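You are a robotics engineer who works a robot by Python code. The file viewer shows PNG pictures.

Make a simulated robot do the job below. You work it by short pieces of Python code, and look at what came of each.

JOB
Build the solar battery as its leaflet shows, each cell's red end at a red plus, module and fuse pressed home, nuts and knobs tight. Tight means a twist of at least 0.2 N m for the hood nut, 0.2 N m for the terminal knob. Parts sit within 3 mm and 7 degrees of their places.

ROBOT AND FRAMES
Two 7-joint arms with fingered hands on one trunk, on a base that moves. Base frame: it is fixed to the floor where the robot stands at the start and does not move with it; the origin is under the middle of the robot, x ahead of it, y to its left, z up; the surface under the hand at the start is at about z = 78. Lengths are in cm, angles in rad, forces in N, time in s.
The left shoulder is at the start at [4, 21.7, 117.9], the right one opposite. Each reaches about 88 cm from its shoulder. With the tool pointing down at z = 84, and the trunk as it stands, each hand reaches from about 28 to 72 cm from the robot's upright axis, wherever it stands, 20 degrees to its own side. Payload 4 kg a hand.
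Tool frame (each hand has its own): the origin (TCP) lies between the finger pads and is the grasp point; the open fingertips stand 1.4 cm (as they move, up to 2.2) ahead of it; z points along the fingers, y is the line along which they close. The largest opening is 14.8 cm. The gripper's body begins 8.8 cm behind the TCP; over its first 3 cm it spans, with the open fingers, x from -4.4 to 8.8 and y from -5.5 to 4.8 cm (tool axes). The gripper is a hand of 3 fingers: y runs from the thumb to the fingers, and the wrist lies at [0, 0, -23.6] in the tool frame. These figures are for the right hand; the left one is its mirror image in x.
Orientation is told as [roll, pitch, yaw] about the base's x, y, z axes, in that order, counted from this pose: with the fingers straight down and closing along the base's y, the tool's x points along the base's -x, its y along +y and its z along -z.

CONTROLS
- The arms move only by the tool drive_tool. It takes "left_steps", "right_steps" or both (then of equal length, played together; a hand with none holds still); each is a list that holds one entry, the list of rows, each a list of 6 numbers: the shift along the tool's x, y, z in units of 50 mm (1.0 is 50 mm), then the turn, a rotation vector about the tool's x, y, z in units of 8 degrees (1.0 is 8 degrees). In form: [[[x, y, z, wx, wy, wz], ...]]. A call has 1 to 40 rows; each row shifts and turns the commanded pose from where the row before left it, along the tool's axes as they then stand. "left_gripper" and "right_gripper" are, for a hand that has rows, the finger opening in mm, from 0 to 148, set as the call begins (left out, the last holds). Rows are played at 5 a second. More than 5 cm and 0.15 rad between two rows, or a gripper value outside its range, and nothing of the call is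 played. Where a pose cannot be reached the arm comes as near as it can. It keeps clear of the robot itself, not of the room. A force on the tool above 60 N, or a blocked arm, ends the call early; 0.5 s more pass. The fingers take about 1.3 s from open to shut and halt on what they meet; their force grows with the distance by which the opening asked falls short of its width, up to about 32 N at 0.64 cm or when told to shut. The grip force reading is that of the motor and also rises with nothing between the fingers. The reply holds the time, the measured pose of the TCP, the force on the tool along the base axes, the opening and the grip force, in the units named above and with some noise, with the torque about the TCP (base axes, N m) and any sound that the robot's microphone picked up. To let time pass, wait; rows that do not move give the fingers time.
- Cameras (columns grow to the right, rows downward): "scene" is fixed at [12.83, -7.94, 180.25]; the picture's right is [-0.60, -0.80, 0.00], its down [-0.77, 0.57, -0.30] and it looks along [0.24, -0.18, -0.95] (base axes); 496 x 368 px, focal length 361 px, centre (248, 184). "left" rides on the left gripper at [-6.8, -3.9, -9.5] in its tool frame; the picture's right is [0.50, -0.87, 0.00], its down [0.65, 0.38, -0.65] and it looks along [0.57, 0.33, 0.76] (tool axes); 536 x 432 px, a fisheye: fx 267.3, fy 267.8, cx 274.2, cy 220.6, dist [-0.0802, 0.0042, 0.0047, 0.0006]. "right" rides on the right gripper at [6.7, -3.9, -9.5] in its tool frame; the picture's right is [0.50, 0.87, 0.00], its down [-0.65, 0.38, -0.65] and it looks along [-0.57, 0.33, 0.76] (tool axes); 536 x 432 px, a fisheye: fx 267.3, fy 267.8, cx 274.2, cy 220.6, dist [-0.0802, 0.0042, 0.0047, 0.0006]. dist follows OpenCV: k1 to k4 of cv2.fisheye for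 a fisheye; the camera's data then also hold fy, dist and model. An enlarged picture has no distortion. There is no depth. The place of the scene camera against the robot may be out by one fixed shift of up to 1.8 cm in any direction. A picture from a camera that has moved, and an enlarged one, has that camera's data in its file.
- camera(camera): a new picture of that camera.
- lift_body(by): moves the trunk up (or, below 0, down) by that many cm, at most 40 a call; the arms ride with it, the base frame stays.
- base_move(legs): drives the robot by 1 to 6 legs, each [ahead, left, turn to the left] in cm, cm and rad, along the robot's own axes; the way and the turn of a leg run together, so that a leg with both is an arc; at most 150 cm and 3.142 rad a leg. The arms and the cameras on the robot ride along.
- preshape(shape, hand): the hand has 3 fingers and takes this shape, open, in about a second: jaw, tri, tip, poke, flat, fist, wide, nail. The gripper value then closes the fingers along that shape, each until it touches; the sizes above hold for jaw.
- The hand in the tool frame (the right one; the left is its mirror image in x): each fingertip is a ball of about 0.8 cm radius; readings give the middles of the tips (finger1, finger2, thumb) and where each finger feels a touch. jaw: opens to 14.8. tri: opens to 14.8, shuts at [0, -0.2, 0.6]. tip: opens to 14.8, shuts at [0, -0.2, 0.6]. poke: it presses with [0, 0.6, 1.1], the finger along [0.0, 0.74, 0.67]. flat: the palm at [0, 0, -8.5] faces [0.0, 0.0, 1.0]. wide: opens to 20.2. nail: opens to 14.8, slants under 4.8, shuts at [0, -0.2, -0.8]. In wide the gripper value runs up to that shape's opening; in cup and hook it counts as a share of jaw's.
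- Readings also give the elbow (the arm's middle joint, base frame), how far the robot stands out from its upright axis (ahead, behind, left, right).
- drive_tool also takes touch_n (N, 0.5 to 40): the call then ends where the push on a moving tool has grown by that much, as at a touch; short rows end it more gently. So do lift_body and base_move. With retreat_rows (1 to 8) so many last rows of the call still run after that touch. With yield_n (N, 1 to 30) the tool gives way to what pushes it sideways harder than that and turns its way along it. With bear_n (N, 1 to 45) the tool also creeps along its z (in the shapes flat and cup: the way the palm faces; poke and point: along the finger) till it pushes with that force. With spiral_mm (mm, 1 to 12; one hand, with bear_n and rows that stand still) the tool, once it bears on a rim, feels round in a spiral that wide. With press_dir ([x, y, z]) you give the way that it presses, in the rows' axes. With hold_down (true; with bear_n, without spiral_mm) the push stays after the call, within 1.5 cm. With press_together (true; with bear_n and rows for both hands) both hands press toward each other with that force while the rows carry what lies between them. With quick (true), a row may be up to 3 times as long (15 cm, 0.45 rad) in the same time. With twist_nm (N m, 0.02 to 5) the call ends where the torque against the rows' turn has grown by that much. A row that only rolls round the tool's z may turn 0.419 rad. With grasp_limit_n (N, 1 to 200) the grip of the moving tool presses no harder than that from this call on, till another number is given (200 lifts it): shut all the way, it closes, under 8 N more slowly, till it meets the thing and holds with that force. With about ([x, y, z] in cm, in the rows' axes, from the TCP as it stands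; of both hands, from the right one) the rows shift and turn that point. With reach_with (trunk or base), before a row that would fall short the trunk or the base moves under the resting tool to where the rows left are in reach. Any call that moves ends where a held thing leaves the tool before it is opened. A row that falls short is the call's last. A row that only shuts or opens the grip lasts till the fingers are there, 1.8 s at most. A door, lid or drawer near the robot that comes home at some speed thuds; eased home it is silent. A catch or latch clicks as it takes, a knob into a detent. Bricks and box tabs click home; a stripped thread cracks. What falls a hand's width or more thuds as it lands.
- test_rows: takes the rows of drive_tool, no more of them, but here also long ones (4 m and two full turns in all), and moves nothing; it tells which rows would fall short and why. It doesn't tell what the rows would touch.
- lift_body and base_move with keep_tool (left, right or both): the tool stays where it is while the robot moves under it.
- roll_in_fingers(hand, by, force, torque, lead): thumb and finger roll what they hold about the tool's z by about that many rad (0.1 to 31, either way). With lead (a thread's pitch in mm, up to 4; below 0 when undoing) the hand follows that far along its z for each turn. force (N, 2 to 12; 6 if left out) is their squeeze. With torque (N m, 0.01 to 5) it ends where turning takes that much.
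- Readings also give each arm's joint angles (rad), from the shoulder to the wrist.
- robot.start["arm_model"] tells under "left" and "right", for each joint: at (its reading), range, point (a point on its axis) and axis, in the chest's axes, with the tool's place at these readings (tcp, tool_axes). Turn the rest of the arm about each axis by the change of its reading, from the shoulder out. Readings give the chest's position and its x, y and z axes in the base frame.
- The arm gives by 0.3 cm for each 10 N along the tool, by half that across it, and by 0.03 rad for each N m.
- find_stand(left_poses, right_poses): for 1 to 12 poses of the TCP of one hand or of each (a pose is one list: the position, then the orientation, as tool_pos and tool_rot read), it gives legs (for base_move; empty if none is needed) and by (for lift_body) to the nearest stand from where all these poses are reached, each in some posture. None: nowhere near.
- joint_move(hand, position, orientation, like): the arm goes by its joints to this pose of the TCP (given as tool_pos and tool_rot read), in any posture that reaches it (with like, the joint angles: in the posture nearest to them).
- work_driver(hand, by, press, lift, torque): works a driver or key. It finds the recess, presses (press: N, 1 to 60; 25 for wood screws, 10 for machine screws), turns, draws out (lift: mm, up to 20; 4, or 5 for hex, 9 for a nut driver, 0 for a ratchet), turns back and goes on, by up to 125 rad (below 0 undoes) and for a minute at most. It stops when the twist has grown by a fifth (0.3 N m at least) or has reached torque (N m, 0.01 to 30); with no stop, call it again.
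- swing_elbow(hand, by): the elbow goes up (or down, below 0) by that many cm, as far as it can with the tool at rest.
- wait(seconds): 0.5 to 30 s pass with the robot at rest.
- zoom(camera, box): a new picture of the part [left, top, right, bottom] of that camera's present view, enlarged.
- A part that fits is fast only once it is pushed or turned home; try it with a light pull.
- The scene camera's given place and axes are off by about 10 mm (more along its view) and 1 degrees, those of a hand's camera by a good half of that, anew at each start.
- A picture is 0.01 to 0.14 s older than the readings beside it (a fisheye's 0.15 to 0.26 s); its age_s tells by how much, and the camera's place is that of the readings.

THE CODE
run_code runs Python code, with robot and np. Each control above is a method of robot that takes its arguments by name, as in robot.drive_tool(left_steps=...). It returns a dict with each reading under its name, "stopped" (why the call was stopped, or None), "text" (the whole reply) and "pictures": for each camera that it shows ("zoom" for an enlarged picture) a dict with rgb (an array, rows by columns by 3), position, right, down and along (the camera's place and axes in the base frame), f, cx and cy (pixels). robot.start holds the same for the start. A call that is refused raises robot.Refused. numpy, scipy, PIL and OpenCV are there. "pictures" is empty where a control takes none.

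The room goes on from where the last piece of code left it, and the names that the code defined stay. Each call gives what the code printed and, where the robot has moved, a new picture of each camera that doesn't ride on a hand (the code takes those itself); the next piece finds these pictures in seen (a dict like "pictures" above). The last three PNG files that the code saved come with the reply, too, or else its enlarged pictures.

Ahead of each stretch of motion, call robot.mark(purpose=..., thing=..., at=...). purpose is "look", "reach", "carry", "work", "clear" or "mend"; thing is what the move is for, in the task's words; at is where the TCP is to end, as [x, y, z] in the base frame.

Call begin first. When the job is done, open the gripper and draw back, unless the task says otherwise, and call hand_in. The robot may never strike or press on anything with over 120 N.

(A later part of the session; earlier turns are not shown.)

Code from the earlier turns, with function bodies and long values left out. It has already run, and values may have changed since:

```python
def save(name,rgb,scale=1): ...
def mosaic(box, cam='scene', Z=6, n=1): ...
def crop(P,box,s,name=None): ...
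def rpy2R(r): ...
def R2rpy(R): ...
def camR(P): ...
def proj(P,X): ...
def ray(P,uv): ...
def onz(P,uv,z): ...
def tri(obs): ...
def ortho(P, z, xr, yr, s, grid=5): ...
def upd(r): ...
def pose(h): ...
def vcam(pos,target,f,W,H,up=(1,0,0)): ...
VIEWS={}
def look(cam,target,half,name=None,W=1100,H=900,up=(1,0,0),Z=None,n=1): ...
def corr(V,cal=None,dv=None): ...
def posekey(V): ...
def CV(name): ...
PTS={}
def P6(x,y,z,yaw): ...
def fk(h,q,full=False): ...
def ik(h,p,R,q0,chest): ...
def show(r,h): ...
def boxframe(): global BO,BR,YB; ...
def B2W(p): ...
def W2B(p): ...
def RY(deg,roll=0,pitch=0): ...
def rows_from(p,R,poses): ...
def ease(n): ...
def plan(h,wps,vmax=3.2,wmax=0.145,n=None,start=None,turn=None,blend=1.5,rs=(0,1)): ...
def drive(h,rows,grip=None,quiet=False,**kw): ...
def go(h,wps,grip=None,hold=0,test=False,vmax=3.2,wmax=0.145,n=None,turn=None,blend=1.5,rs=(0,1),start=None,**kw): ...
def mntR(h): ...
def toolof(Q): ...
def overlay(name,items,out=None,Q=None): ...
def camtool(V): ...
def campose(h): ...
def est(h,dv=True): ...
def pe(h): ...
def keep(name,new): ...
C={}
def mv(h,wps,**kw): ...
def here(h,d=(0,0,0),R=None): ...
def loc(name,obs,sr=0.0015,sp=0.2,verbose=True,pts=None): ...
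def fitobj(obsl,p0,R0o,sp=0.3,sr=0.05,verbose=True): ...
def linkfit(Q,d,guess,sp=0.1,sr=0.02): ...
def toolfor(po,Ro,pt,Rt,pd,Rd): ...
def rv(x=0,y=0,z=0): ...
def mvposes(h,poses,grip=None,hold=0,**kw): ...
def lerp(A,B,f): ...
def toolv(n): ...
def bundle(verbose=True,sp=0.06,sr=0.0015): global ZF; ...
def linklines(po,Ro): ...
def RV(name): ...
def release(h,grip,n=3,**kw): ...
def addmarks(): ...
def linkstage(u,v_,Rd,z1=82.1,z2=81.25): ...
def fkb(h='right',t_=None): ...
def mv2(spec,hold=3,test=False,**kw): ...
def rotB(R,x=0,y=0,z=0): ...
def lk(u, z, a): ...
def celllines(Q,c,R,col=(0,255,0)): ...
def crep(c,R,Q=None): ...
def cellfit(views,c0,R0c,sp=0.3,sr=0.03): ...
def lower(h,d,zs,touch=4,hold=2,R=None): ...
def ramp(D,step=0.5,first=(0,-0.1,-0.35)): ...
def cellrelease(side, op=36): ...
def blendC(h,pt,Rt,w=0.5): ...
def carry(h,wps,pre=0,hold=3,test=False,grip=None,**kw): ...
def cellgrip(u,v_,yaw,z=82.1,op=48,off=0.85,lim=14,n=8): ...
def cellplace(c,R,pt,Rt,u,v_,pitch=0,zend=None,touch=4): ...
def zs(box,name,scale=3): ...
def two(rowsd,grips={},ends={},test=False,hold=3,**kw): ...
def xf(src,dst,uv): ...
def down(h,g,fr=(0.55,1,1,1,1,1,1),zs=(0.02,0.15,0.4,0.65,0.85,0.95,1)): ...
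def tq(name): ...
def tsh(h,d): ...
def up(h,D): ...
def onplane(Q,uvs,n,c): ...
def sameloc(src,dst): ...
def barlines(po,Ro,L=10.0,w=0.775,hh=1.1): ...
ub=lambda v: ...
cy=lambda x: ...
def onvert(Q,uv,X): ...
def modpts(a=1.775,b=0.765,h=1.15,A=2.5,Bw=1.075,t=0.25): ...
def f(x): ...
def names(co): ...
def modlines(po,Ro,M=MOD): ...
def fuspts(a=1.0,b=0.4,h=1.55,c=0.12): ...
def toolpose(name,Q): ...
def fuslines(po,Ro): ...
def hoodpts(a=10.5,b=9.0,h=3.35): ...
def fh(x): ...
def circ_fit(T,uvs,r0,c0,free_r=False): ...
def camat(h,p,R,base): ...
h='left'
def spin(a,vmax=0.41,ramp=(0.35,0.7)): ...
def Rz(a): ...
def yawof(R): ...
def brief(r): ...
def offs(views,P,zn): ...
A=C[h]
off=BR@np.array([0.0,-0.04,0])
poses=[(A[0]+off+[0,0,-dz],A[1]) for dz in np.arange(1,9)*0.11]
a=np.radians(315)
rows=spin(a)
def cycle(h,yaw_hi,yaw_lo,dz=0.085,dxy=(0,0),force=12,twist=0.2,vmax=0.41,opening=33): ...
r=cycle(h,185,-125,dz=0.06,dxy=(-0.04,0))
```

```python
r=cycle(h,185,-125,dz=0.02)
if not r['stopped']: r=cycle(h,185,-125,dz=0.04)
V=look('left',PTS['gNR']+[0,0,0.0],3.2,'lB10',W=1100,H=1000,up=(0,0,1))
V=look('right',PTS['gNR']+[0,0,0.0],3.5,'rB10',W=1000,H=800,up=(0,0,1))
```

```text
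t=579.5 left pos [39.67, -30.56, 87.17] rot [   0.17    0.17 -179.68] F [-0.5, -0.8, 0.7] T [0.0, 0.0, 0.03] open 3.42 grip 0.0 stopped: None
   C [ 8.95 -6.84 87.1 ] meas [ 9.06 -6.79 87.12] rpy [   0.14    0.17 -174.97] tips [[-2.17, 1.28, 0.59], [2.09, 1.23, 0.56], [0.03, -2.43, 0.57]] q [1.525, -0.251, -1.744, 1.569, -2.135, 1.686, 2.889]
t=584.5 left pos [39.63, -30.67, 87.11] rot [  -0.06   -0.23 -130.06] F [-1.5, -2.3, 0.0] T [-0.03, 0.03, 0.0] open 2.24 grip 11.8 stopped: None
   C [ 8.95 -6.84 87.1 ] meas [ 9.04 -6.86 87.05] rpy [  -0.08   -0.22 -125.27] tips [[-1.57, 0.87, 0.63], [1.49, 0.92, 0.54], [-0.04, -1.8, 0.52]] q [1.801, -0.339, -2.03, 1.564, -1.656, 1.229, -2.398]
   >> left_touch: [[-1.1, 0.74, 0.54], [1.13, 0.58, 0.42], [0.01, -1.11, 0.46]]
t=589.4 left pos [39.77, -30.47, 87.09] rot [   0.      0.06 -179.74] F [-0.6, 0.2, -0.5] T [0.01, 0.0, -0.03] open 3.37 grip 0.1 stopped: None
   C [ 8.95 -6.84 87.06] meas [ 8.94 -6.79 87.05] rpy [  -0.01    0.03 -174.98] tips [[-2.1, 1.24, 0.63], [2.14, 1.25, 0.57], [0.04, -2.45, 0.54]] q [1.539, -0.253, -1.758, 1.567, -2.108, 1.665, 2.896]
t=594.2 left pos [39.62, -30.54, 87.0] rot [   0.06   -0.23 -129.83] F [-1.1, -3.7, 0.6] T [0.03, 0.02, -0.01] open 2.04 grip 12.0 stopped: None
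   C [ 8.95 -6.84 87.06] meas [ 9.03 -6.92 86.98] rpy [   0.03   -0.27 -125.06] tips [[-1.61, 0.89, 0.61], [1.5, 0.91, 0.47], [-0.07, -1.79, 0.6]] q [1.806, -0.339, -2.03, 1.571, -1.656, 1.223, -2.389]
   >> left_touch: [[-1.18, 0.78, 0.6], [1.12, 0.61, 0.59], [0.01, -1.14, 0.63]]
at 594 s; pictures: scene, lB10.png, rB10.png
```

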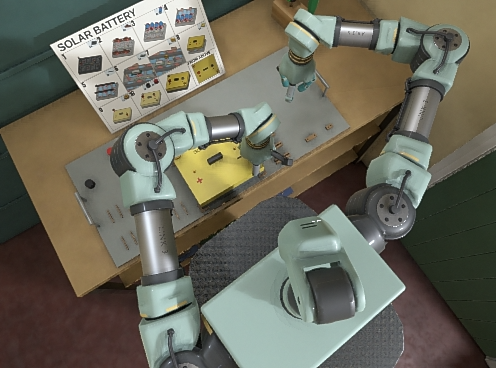

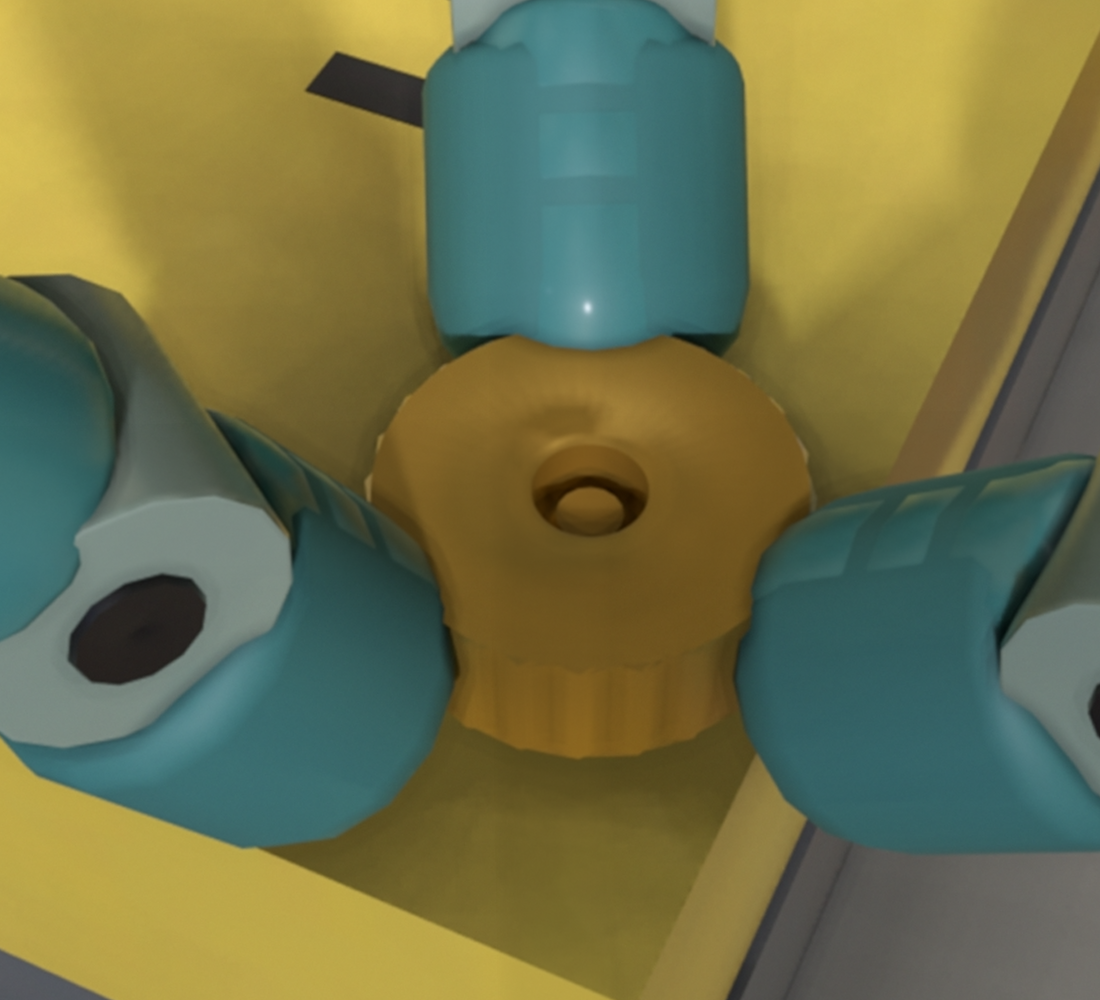

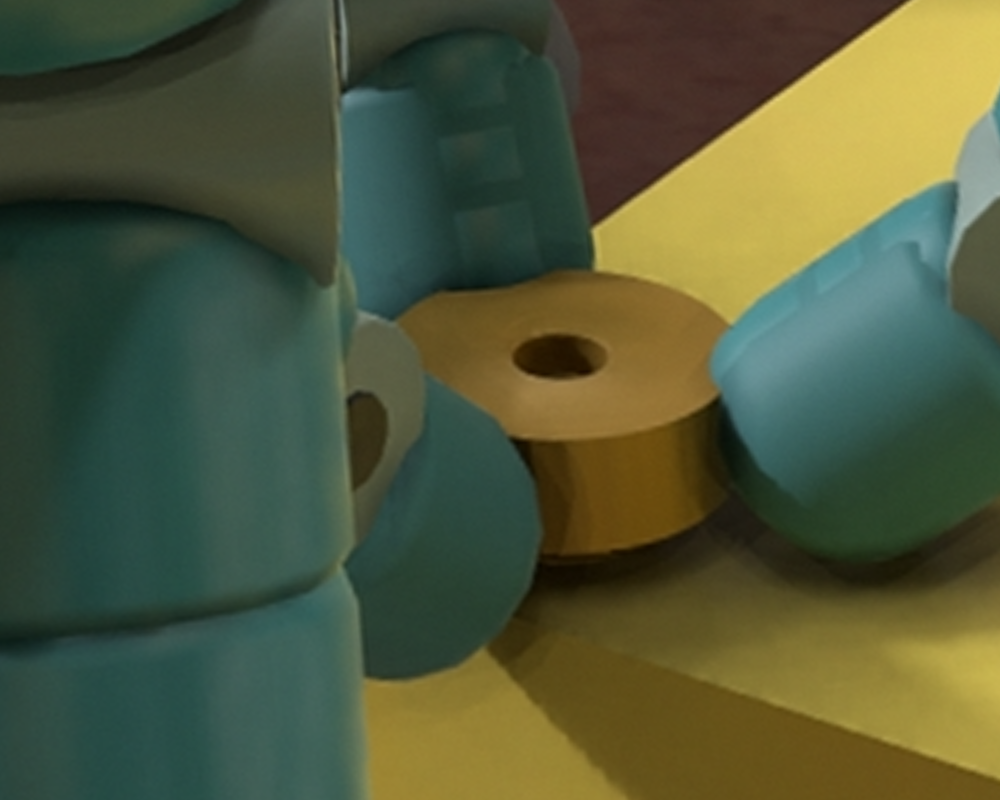

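```python
def final(h,yaw_hi,fast,slow,dz,dxy=(0,0),force=30,twist=0.32,opening=33,v=0.12):
    y=yawof(C[h][1]);back=np.radians((yaw_hi-y)%360)
    g=(C[h][0]+[dxy[0],dxy[1],-dz],C[h][1])
    r=two({h:[[0]*6]+rows_from(*C[h],[g])+spin(-back)},grips={h:opening},ends={h:(g[0],g[1]@Rz(-back))},hold=0)
    if r['stopped']: return r
    r=mvposes(h,[C[h]]*2,grip=0,grasp_limit_n=force)
    rows=(spin(np.radians(fast),vmax=0.38,ramp=(0.45,0.8)) if fast else [])+spin(np.radians(slow),vmax=v,ramp=())
    r=two({h:rows},ends={h:(C[h][0],C[h][1]@Rz(np.radians(fast+slow)))},hold=0,twist_nm=twist)
    print('turned',(yaw_hi-yawof(C[h][1]))%360);return r
r=final(h,185,130,185,0.12,dxy=(-0.01,-0.03))
brief(r)
V=look('left',PTS['gNR']+[0,0,0.0],3.2,'lB11',W=1100,H=1000,up=(0,0,1))
V=look('right',PTS['gNR']+[0,0,0.0],3.5,'rB11',W=1000,H=800,up=(0,0,1))
```

```text
t=599.8 left pos [39.73, -30.66, 86.96] rot [   0.      0.   -179.79] F [-0.4, -0.4, 1.7] T [0.02, 0.0, 0.03] open 3.37 grip 0.1 stopped: None
   C [ 8.99 -6.85 86.94] meas [ 9.16 -6.75 86.89] rpy [  -0.03   -0.   -175.04] tips [[-2.07, 1.16, 0.48], [2.05, 1.23, 0.53], [0.0, -2.4, 0.59]] q [1.546, -0.26, -1.773, 1.557, -2.091, 1.642, 2.901]
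   >> left_touch: [[-2.13, 0.89, 1.56], [1.95, 1.02, 1.51], [-0.12, -2.62, 1.51]]
t=600.9 left pos [39.75, -30.69, 86.92] rot [  -0.11    0.   -179.79] F [0.5, 0.1, 2.7] T [0.01, 0.01, -0.04] open 2.43 grip 25.9 stopped: None
   >> left_mean force: [-0.21, 0.02, 2.14]
   >> left_touch: [[-1.32, 0.74, 0.59], [1.03, 0.64, 0.51], [-0.02, -1.35, 0.74]]
   >> right_mean force: [0.04, 0.3, 0.01]
   C [ 8.99 -6.85 86.94] meas [ 9.2  -6.73 86.85] rpy [  -0.11   -0.01 -175.05] tips [[-1.77, 1.03, 0.5], [1.55, 0.84, 0.49], [0.12, -1.77, 0.45]]
t=609.3 left pos [39.38, -30.66, 86.96] rot [   0.11    0.06 -134.65] F [-2.0, -1.4, -0.1] T [0.07, -0.04, 0.05] open 2.26 grip 30.1 stopped: None
   C [ 8.99 -6.85 86.94] meas [ 9.22 -7.09 86.88] rpy [   0.1     0.09 -129.89] tips [[-0.95, 1.27, 0.45], [1.88, 0.42, 0.46], [-0.05, -1.73, 0.51]] q [1.806, -0.349, -2.039, 1.566, -1.653, 1.218, -2.468]
   >> left_touch: [[-0.79, 0.87, 0.38], [1.43, 0.48, 0.5], [-0.02, -1.21, 0.41]]
turned 314.999980821597
time_s: 609.3
left_tool_pos: [39.38, -30.66, 86.96]
left_tool_rot: [0.002, 0.001, -2.35]
left_force: [-2.0, -1.4, -0.1]
left_wrist_torque: [0.07, -0.04, 0.05]
left_opening: 2.26
left_finger_force: 30.1
left_fingertips: [[-0.95, 1.27, 0.45], [1.88, 0.42, 0.46], [-0.05, -1.73, 0.51]]
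left_touch: [[-0.79, 0.87, 0.38], [1.43, 0.48, 0.5], [-0.02, -1.21, 0.41]]
left_joint angles: [1.806, -0.349, -2.039, 1.566, -1.653, 1.218, -2.468]
left joints allow a turn about the tool's z of: [0.524, -6.109]
at 609 s; pictures: scene, lB11.png, rB11.png
```

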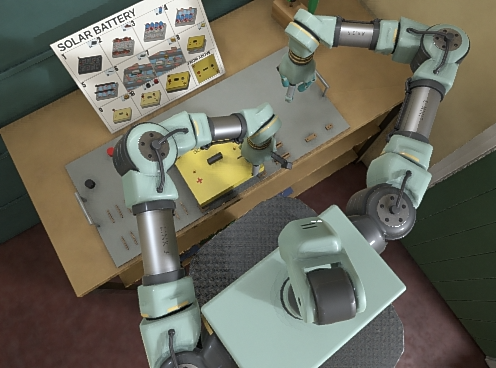

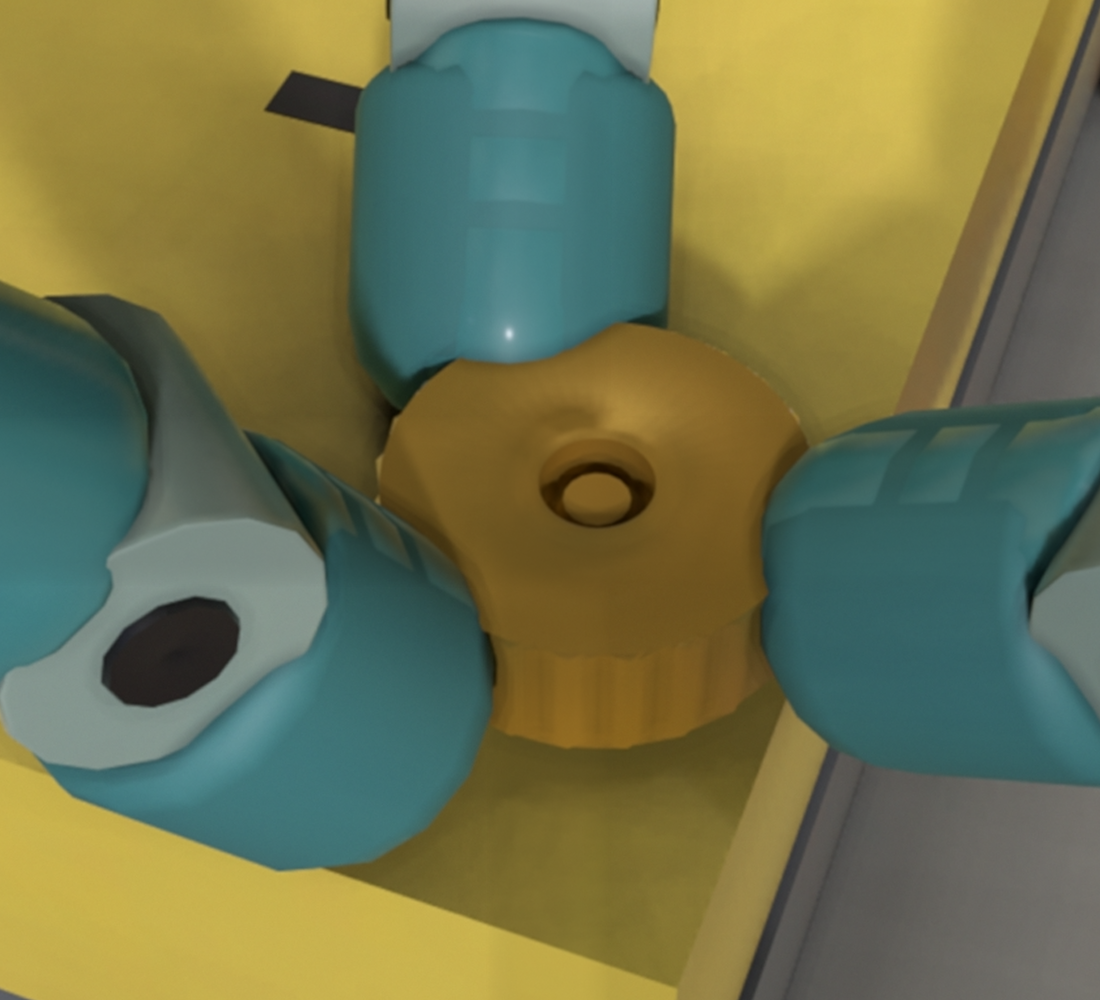

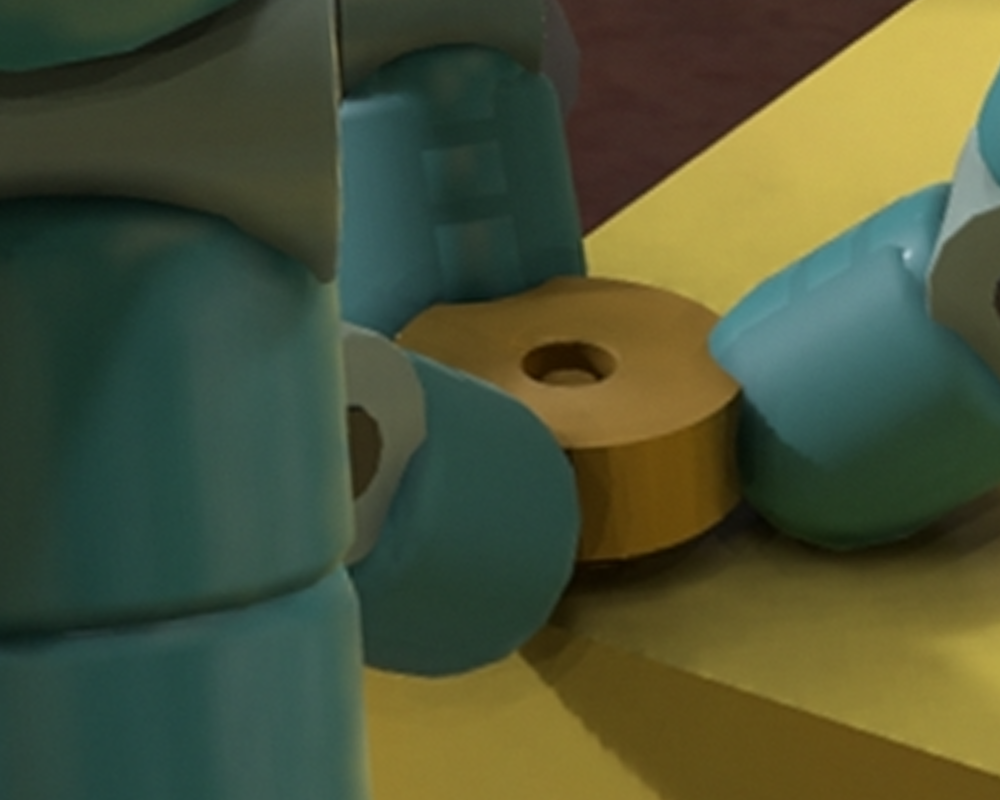

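```python
def knurl(name):
    pt_,Rt_=pose(h)
    V=look('left',PTS[CUR]+[0,0,-0.3],2.2,name,W=900,H=800,up=(0,0,1));return V
CUR='gNR'
knurl('k0')
r=two({h:spin(np.radians(5),vmax=0.05,ramp=())},grips={h:0},ends={h:(C[h][0],C[h][1]@Rz(np.radians(5)))},hold=1,grasp_limit_n=15)
knurl('k1')
r=two({h:spin(np.radians(5),vmax=0.05,ramp=())},ends={h:(C[h][0],C[h][1]@Rz(np.radians(5)))},hold=0)
knurl('k2')
```

```text
t=610.6 left pos [39.6, -30.39, 86.94] rot [  -0.06    0.11 -139.46] F [-0.6, 3.1, 1.4] T [-0.01, 0.0, 0.21] open 2.19 grip 15.3 stopped: None
   C [ 8.99 -6.85 86.94] meas [ 8.88 -6.93 86.91] rpy [  -0.08    0.09 -134.66] tips [[-1.8, 0.74, 0.51], [1.54, 0.74, 0.43], [-0.01, -1.66, 0.52]] q [1.808, -0.344, -2.04, 1.567, -1.649, 1.218, -2.557]
   >> left_touch: [[-1.34, 0.52, 0.52], [1.11, 0.65, 0.51], [-0.13, -1.13, 0.51]]
t=611.6 left pos [39.56, -30.76, 86.86] rot [   0.06    0.17 -144.67] F [-1.6, -1.4, -0.4] T [0.03, 0.0, 0.03] open 2.21 grip 15.1 stopped: None
   C [ 8.99 -6.85 86.94] meas [ 9.21 -6.95 86.79] rpy [   0.02    0.12 -139.84] tips [[-1.48, 0.7, 0.39], [0.83, 1.56, 0.42], [-0.05, -1.67, 0.44]] q [1.808, -0.351, -2.04, 1.562, -1.646, 1.216, -2.646]
   >> left_touch: [[-1.1, 0.53, 0.38], [0.53, 1.21, 0.39], [-0.03, -1.33, 0.52]]
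at 612 s; pictures: scene, k0.png, k1.png, k2.png
```

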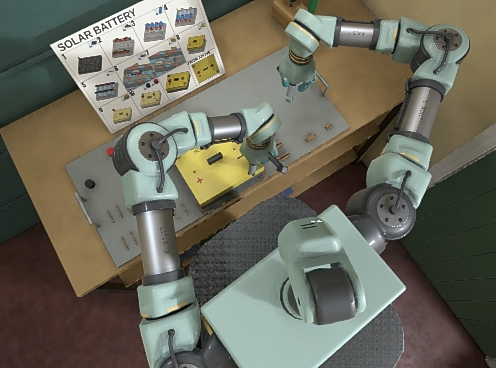

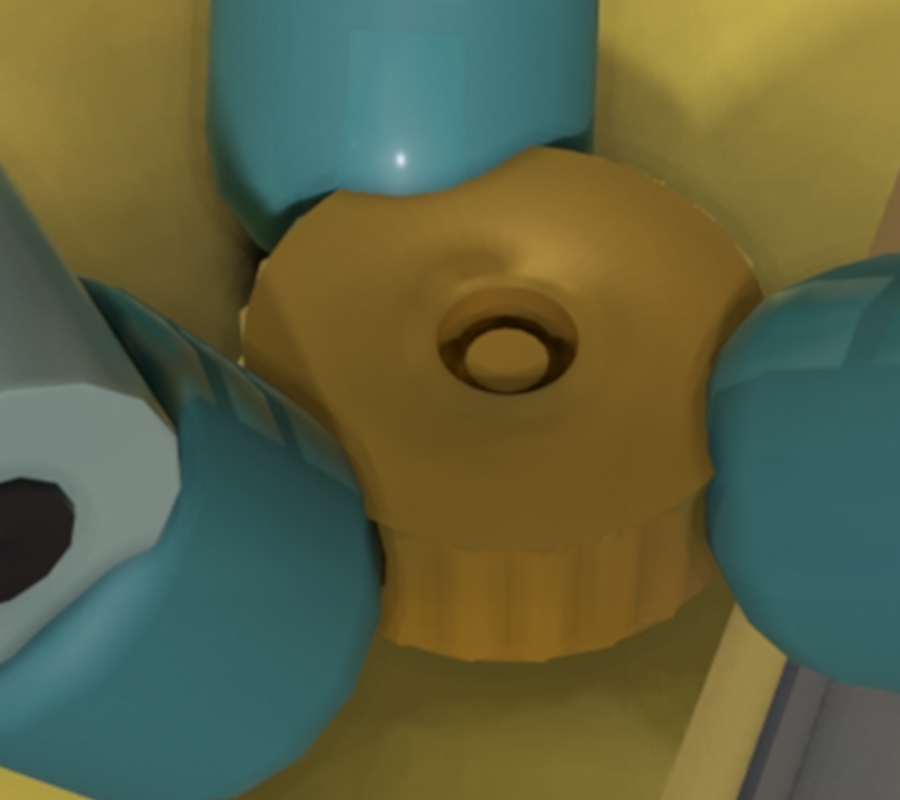

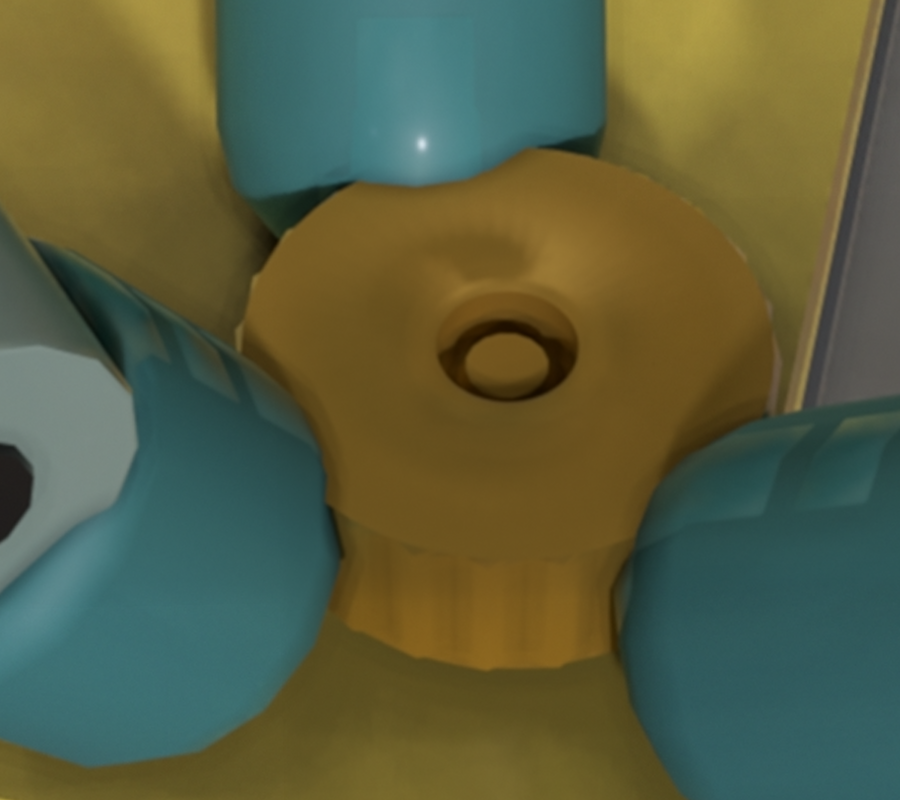

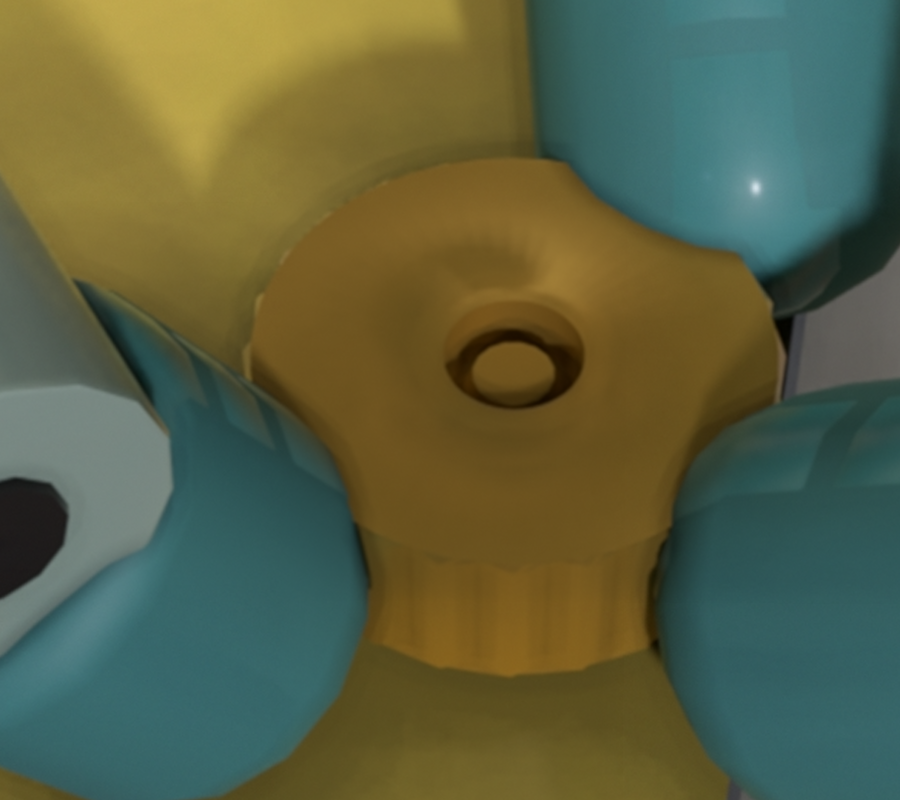

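```python
r=final(h,-20,0,100,-0.02,dxy=(0,0),force=18,twist=0.27,v=0.12)
brief(r)
knurl('k3')
```

```text
t=614.9 left pos [39.52, -30.4, 86.92] rot [  0.17  -0.34 -24.92] F [0.3, -0.5, 1.5] T [0.01, -0.02, -0.01] open 3.32 grip 0.1 stopped: None
   C [ 8.99 -6.85 86.96] meas [ 9.02 -6.96 86.82] rpy [  0.14  -0.32 -20.12] tips [[-2.09, 1.16, 0.52], [2.12, 1.24, 0.63], [0.01, -2.62, 0.6]] q [1.756, -0.325, -1.99, 1.569, -1.745, 1.295, -0.557]
   >> left_touch: [-, [2.12, 0.84, 1.48], -]
t=616.2 left pos [39.5, -30.53, 86.92] rot [  0.06  -0.23 -24.98] F [0.0, -0.4, -0.6] T [0.01, 0.05, -0.05] open 2.11 grip 17.7 stopped: None
   >> left_mean force: [-0.17, 0.46, 1.06]
   >> left_touch: [[-1.06, 0.72, 0.5], [0.99, 0.62, 0.49], [0.0, -1.32, 0.61]]
   >> right_mean force: [0.06, 0.15, 0.05]
   C [ 8.99 -6.85 86.96] meas [ 9.06 -6.97 86.79] rpy [  0.06  -0.29 -20.21] tips [[-1.4, 0.92, 0.48], [1.41, 0.77, 0.46], [-0.02, -1.83, 0.63]]
t=621.0 left pos [38.97, -30.39, 87.22] rot [  -0.34   -0.23 -125.02] F [-13.6, 6.4, 8.2] T [0.12, 0.06, 0.03] open 1.68 grip 0.0 stopped: None
   C [ 8.99 -6.85 86.96] meas [ 8.89 -7.52 87.14] rpy [  -0.36   -0.25 -120.31] tips [[-0.82, -0.63, -0.18], [0.93, -0.81, -0.13], [-0.02, -1.21, 0.36]] q [1.801, -0.342, -2.03, 1.571, -1.651, 1.225, -2.306]
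   >> left_touch: [-, [0.73, -0.77, 0.26], -]
turned 100.0000869625813
time_s: 621.0
left_tool_pos: [38.97, -30.39, 87.22]
left_tool_rot: [-0.006, -0.004, -2.182]
left_force: [-13.6, 6.4, 8.2]
left_wrist_torque: [0.12, 0.06, 0.03]
left_opening: 1.68
left_finger_force: 0.0
left_fingertips: [[-0.82, -0.63, -0.18], [0.93, -0.81, -0.13], [-0.02, -1.21, 0.36]]
left_touch: [-, [0.73, -0.77, 0.26], -]
left_joint angles: [1.801, -0.342, -2.03, 1.571, -1.651, 1.225, -2.306]
left joints allow a turn about the tool's z of: [0.698, -5.934]
at 621 s; pictures: scene, k3.png
```

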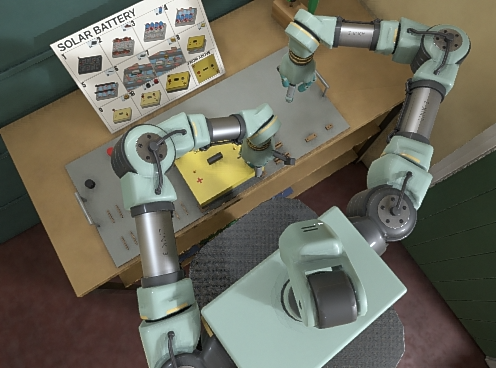

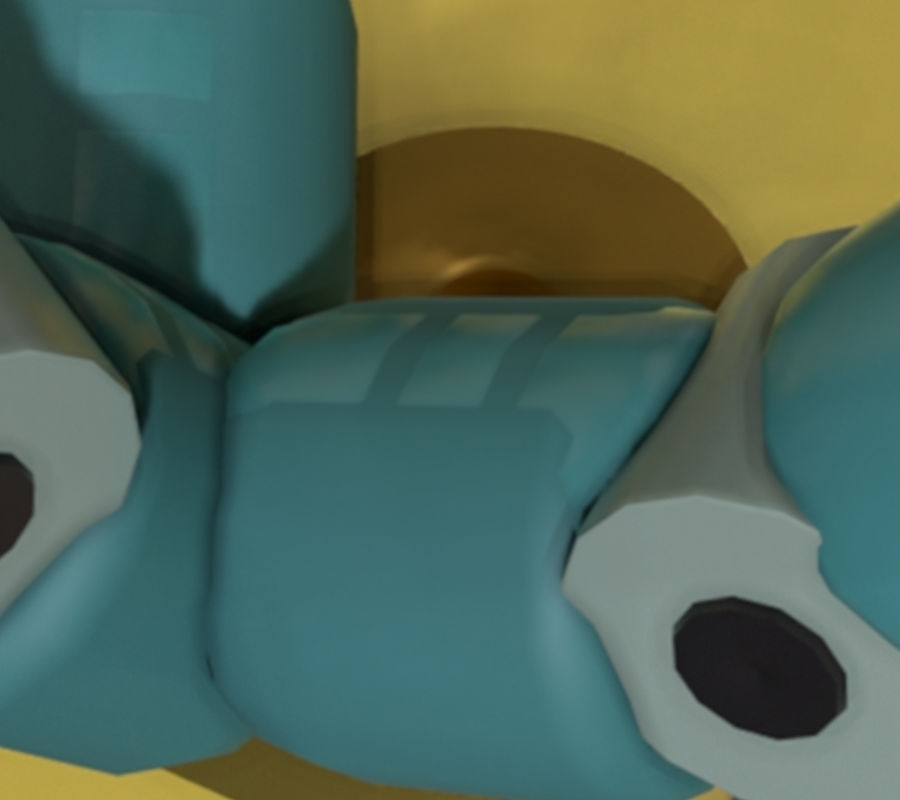

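```python
robot.mark(purpose='mend',thing='hood nut',at=B2W([9.05,-6.88,85.47]).tolist())
p0=C[h][0]
g=(B2W([9.02,-6.88,90.0]),RY(-75))
rows=rows_from(*C[h],[(p0+[0,0,0.5],C[h][1])])+plan(h,[g],start=(p0+[0,0,0.5],C[h][1]))
r=two({h:rows},grips={h:45},ends={h:g},hold=0)
r=upd(robot.preshape(shape='nail',hand='left'));brief(r)
V=look('left',PTS['gNR']+[0,0,-0.4],3.2,'lB12',W=1100,H=1000,up=(0,0,1))
V=look('right',PTS['gNR']+[0,0,0.0],3.5,'rB12',W=1000,H=800,up=(0,0,1))
```

```text
t=623.5 left pos [39.67, -30.62, 89.9] rot [ -0.17   0.   -79.81] F [0.1, -0.6, 0.3] T [0.0, 0.02, -0.03] open 4.38 grip 0.1 stopped: None
   C [ 9.02 -6.88 90.  ] meas [ 9.13 -6.72 89.87] rpy [ -0.22   0.01 -75.08] tips [[-2.64, 1.49, 0.7], [2.54, 1.5, 0.64], [-0.05, -3.12, 0.59]] q [1.843, -0.323, -1.977, 1.573, -1.637, 1.283, -1.555]
time_s: 624.4
left_tool_pos: [39.68, -30.61, 89.89]
left_tool_rot: [-0.003, 0.0, -1.393]
left_force: [-1.7, 0.2, 0.6]
left_wrist_torque: [-0.01, 0.02, -0.03]
left_opening: 13.81
left_finger_force: 0.1
left_fingertips: [[-7.03, 4.0, 0.67], [6.97, 3.97, 0.59], [-0.02, -8.04, 0.51]]
left_joint angles: [1.843, -0.323, -1.977, 1.573, -1.639, 1.283, -1.555]
at 625 s; pictures: scene, lB12.png, rB12.png
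```

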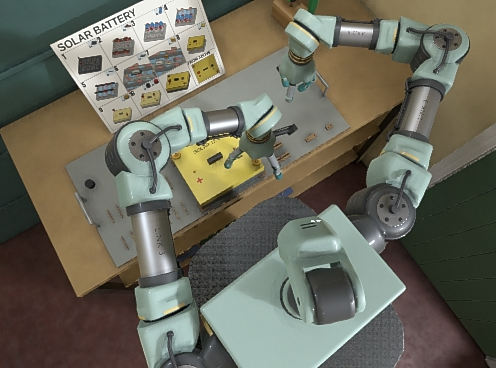

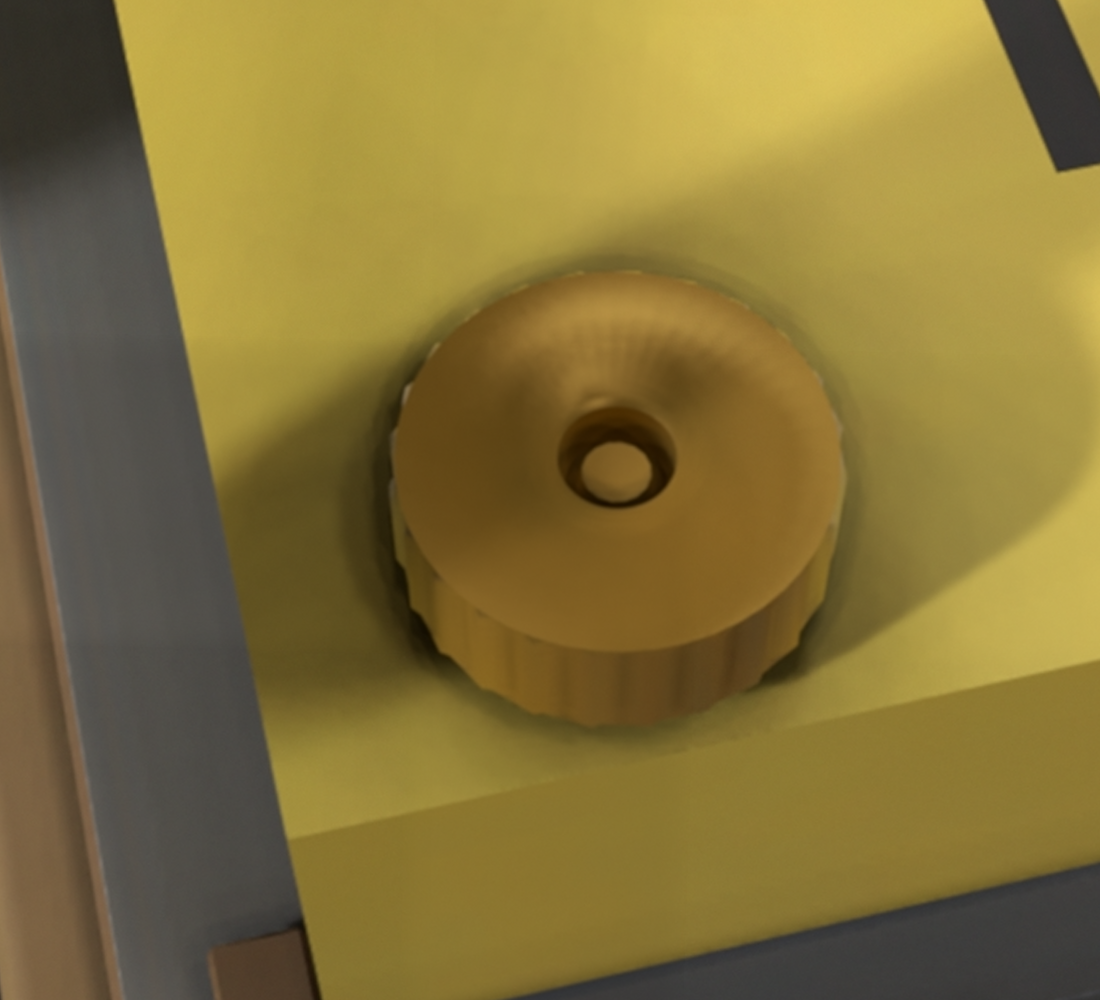

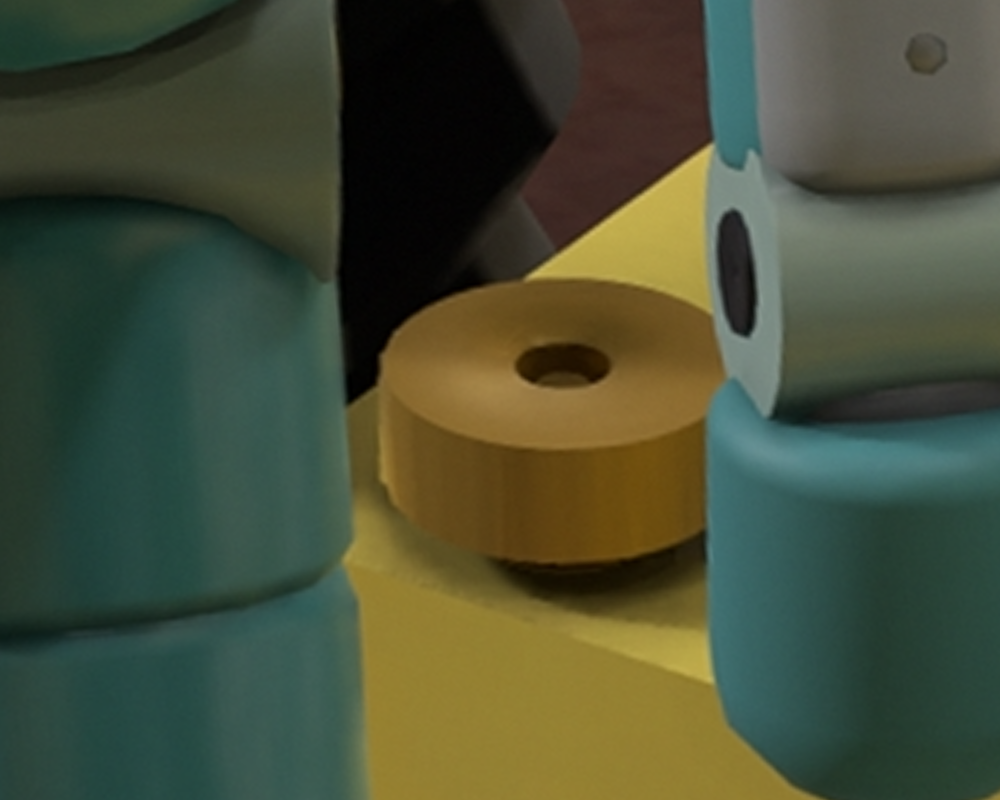

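```python
T=camtool(VIEWS['lB12']);c,res=circ_fit(T,[(394,462),(841,458),(617,270),(617,652)],1.265,[0,0,3.4]);print(c,res)
e=est(h,dv=False);print('nut by readings',W2B(e[0]+e[1]@(c-[0.08,-0.13,0])))
g=(B2W([9.03,-6.88,85.5]),RY(5))
A=C[h];zs=(0.01,0.03,0.07,0.13,0.22,0.36,0.53,0.7,0.84,0.94,0.985,1);fr=(0.05,0.14,0.24,0.34,0.44,0.54,0.64,0.74,0.84,0.93,0.98,1)
r=two({h:down(h,g,fr=fr,zs=zs)},grips={h:36},ends={h:g},hold=2,touch_n=3)
V=look('left',PTS['gNR']+[0,0,-0.2],3.2,'lB13',W=1100,H=1000,up=(0,0,1))
```

```text
[ 0.026 -0.187  3.338] [-0.004 -0.004  0.004  0.004]
nut by readings [ 9.188 -6.77  86.521]
t=627.9 left pos [39.67, -30.89, 85.42] rot [ 0.06 -0.17  0.06] F [0.8, 0.2, 0.1] T [0.03, 0.0, -0.01] open 3.67 grip 0.0 stopped: None
   C [ 9.03 -6.88 85.5 ] meas [ 9.3  -6.86 85.37] rpy [ 0.09 -0.19  4.77] tips [[-2.26, 1.21, -0.78], [2.17, 1.3, -0.79], [-0.04, -2.61, -0.83]] q [1.731, -0.34, -2.019, 1.546, -1.745, 1.269, -0.119]
   >> left_mean force: [-0.15, -0.07, 0.44]
   >> left_touch: [-, [1.86, 0.82, 0.02], -]
   >> right_mean force: [0.63, 0.11, -0.2]
at 628 s; pictures: scene, lB13.png
```

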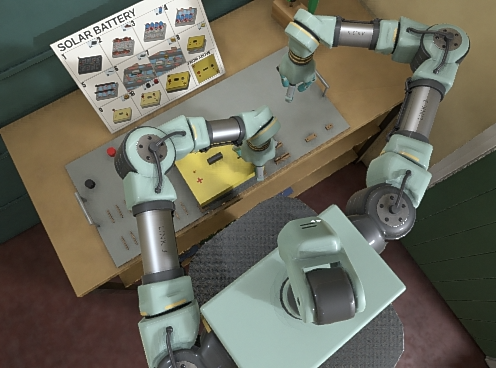

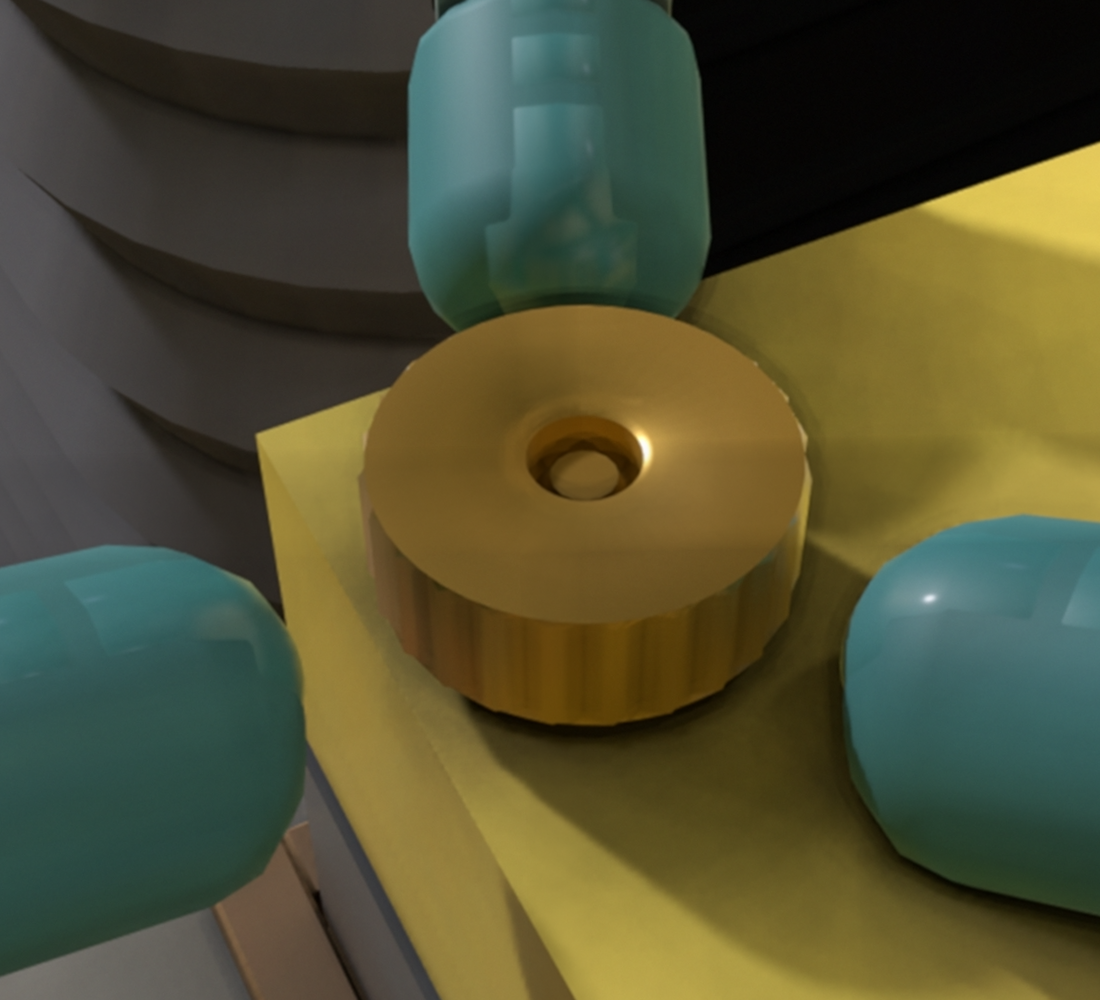

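```python
T=camtool(VIEWS['lB13']);c,res=circ_fit(T,[(364,468),(805,458),(584,305),(585,623)],1.265,[0,0,-1.2]);print(c,res)
d=np.r_[c[:2]-[0.06,-0.14],0];print(d)
robot.mark(purpose='work',thing='hood nut',at=tsh(h,d)[0].tolist())
g=tsh(h,d*0.8)
r=mvposes(h,[g]*3,grip=0,grasp_limit_n=18)
a=np.radians(50)
r=two({h:spin(a,vmax=0.1,ramp=())},ends={h:(C[h][0],C[h][1]@Rz(a))},hold=0,twist_nm=0.27)
print('turned',5-yawof(C[h][1]));brief(r)
knurl('k4')
```

```text
[ 0.016 -0.017 -1.125] [-0.002 -0.002  0.002  0.002]
[-0.044  0.123  0.   ]
t=629.0 left pos [39.65, -30.55, 85.25] rot [ 0.17 -0.06  0.06] F [-0.2, 0.6, 0.1] T [0.0, -0.03, 0.05] open 2.27 grip 18.0 stopped: None
   >> left_mean force: [0.27, -0.15, 0.67]
   >> left_touch: [[-1.04, 0.52, -0.86], [1.18, 0.62, -0.89], [-0.03, -1.48, -0.93]]
   >> right_mean force: [-0.21, 0.03, 0.12]
   C [ 8.93 -6.85 85.5 ] meas [ 9.03 -6.87 85.17] rpy [ 0.08 -0.11  4.75] tips [[-1.54, 0.84, -0.85], [1.51, 0.84, -0.92], [0.02, -1.96, -0.89]]
t=633.3 left pos [39.66, -30.56, 85.45] rot [  0.     0.46 -48.64] F [1.9, 1.1, 0.3] T [-0.02, -0.03, 0.28] open 2.13 grip 17.8 stopped: stopped in row 9 (left hand): the torque grew by the amount asked; the commanded pose is now the measured one
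   C [ 9.08 -6.8  85.38] meas [ 9.08 -6.8  85.38] rpy [ -0.01   0.38 -43.9 ] tips [[-1.54, 0.84, -0.85], [1.6, 0.7, -0.99], [0.02, -1.96, -0.89]] q [1.756, -0.349, -2.047, 1.541, -1.693, 1.232, -0.977]
   >> left_touch: [[-1.09, 0.55, -0.98], [1.09, 0.51, -0.9], [0.05, -1.47, -0.88]]
turned 48.90438621537296
time_s: 633.3
left_tool_pos: [39.66, -30.56, 85.45]
left_tool_rot: [0.0, 0.008, -0.849]
left_force: [1.9, 1.1, 0.3]
left_wrist_torque: [-0.02, -0.03, 0.28]
left_opening: 2.13
left_finger_force: 17.8
left_fingertips: [[-1.54, 0.84, -0.85], [1.6, 0.7, -0.99], [0.02, -1.96, -0.89]]
left_touch: [[-1.09, 0.55, -0.98], [1.09, 0.51, -0.9], [0.05, -1.47, -0.88]]
left_joint angles: [1.756, -0.349, -2.047, 1.541, -1.693, 1.232, -0.977]
left joints allow a turn about the tool's z of: [1.92, -4.538]
stopped in row 9 (left hand): the torque grew by the amount asked; the commanded pose is now the measured one
at 633 s; pictures: scene, k4.png
```

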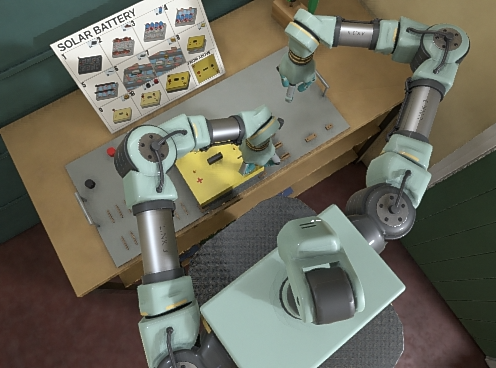

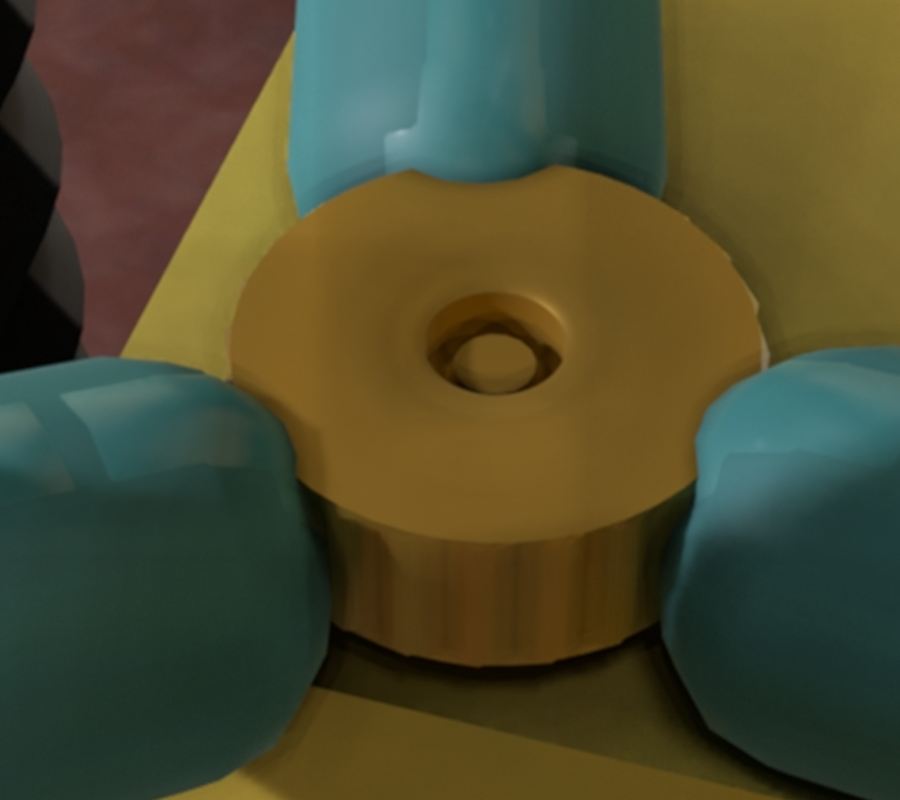

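```python
g=(B2W([-9.24,6.93,87.4]),RY(115))
p0=C[h][0]
rows=[[0]*6]*2+plan(h,[p0+[0,0,3.4],B2W([0,0,89.6]),B2W([-9.0,6.75,89.0]),g],start=C[h],turn=np.radians(115-yawof(C[h][1])),rs=(0.04,0.97),blend=2.0)
two({h:rows},test=True)
robot.mark(purpose='reach',thing='hood nut',at=B2W([-9.24,6.93,85.4]).tolist())
r=two({h:rows},grips={h:38},ends={h:g},hold=2)
V=look('left',PTS['gFL']+[0,0,-0.2],3.2,'lA2',W=1100,H=1000,up=(0,0,1))
V=look('scene',PTS['gNR'],4,'sB1',W=900,H=800,up=tuple(BR@[0,1,0]))
```

```text
28 every row is in reach
left fingertips at the last pose, as now bent (base frame): [[53.7, -12.4, 88.3], [54.9, -15.3, 88.3], [56.8, -12.9, 88.3]]
t=639.7 left pos [54.92, -13.46, 87.44] rot [ -0.11  -0.17 110.12] F [-0.7, -0.9, 0.4] T [0.01, -0.02, 0.01] open 3.68 grip 0.1 stopped: None
   C [-9.24  6.93 87.4 ] meas [-9.16  7.03 87.38] rpy [ -0.13  -0.24 114.8 ] tips [[-2.33, 1.34, -0.85], [2.27, 1.27, -0.85], [0.03, -2.66, -0.83]] q [1.737, 0.106, -2.047, 1.497, -1.737, 1.339, 1.274]
   >> left_mean force: [0.73, -0.17, -0.19]
   >> right_mean force: [0.33, -0.43, 0.07]
at 640 s; pictures: scene, lA2.png, sB1.png
```

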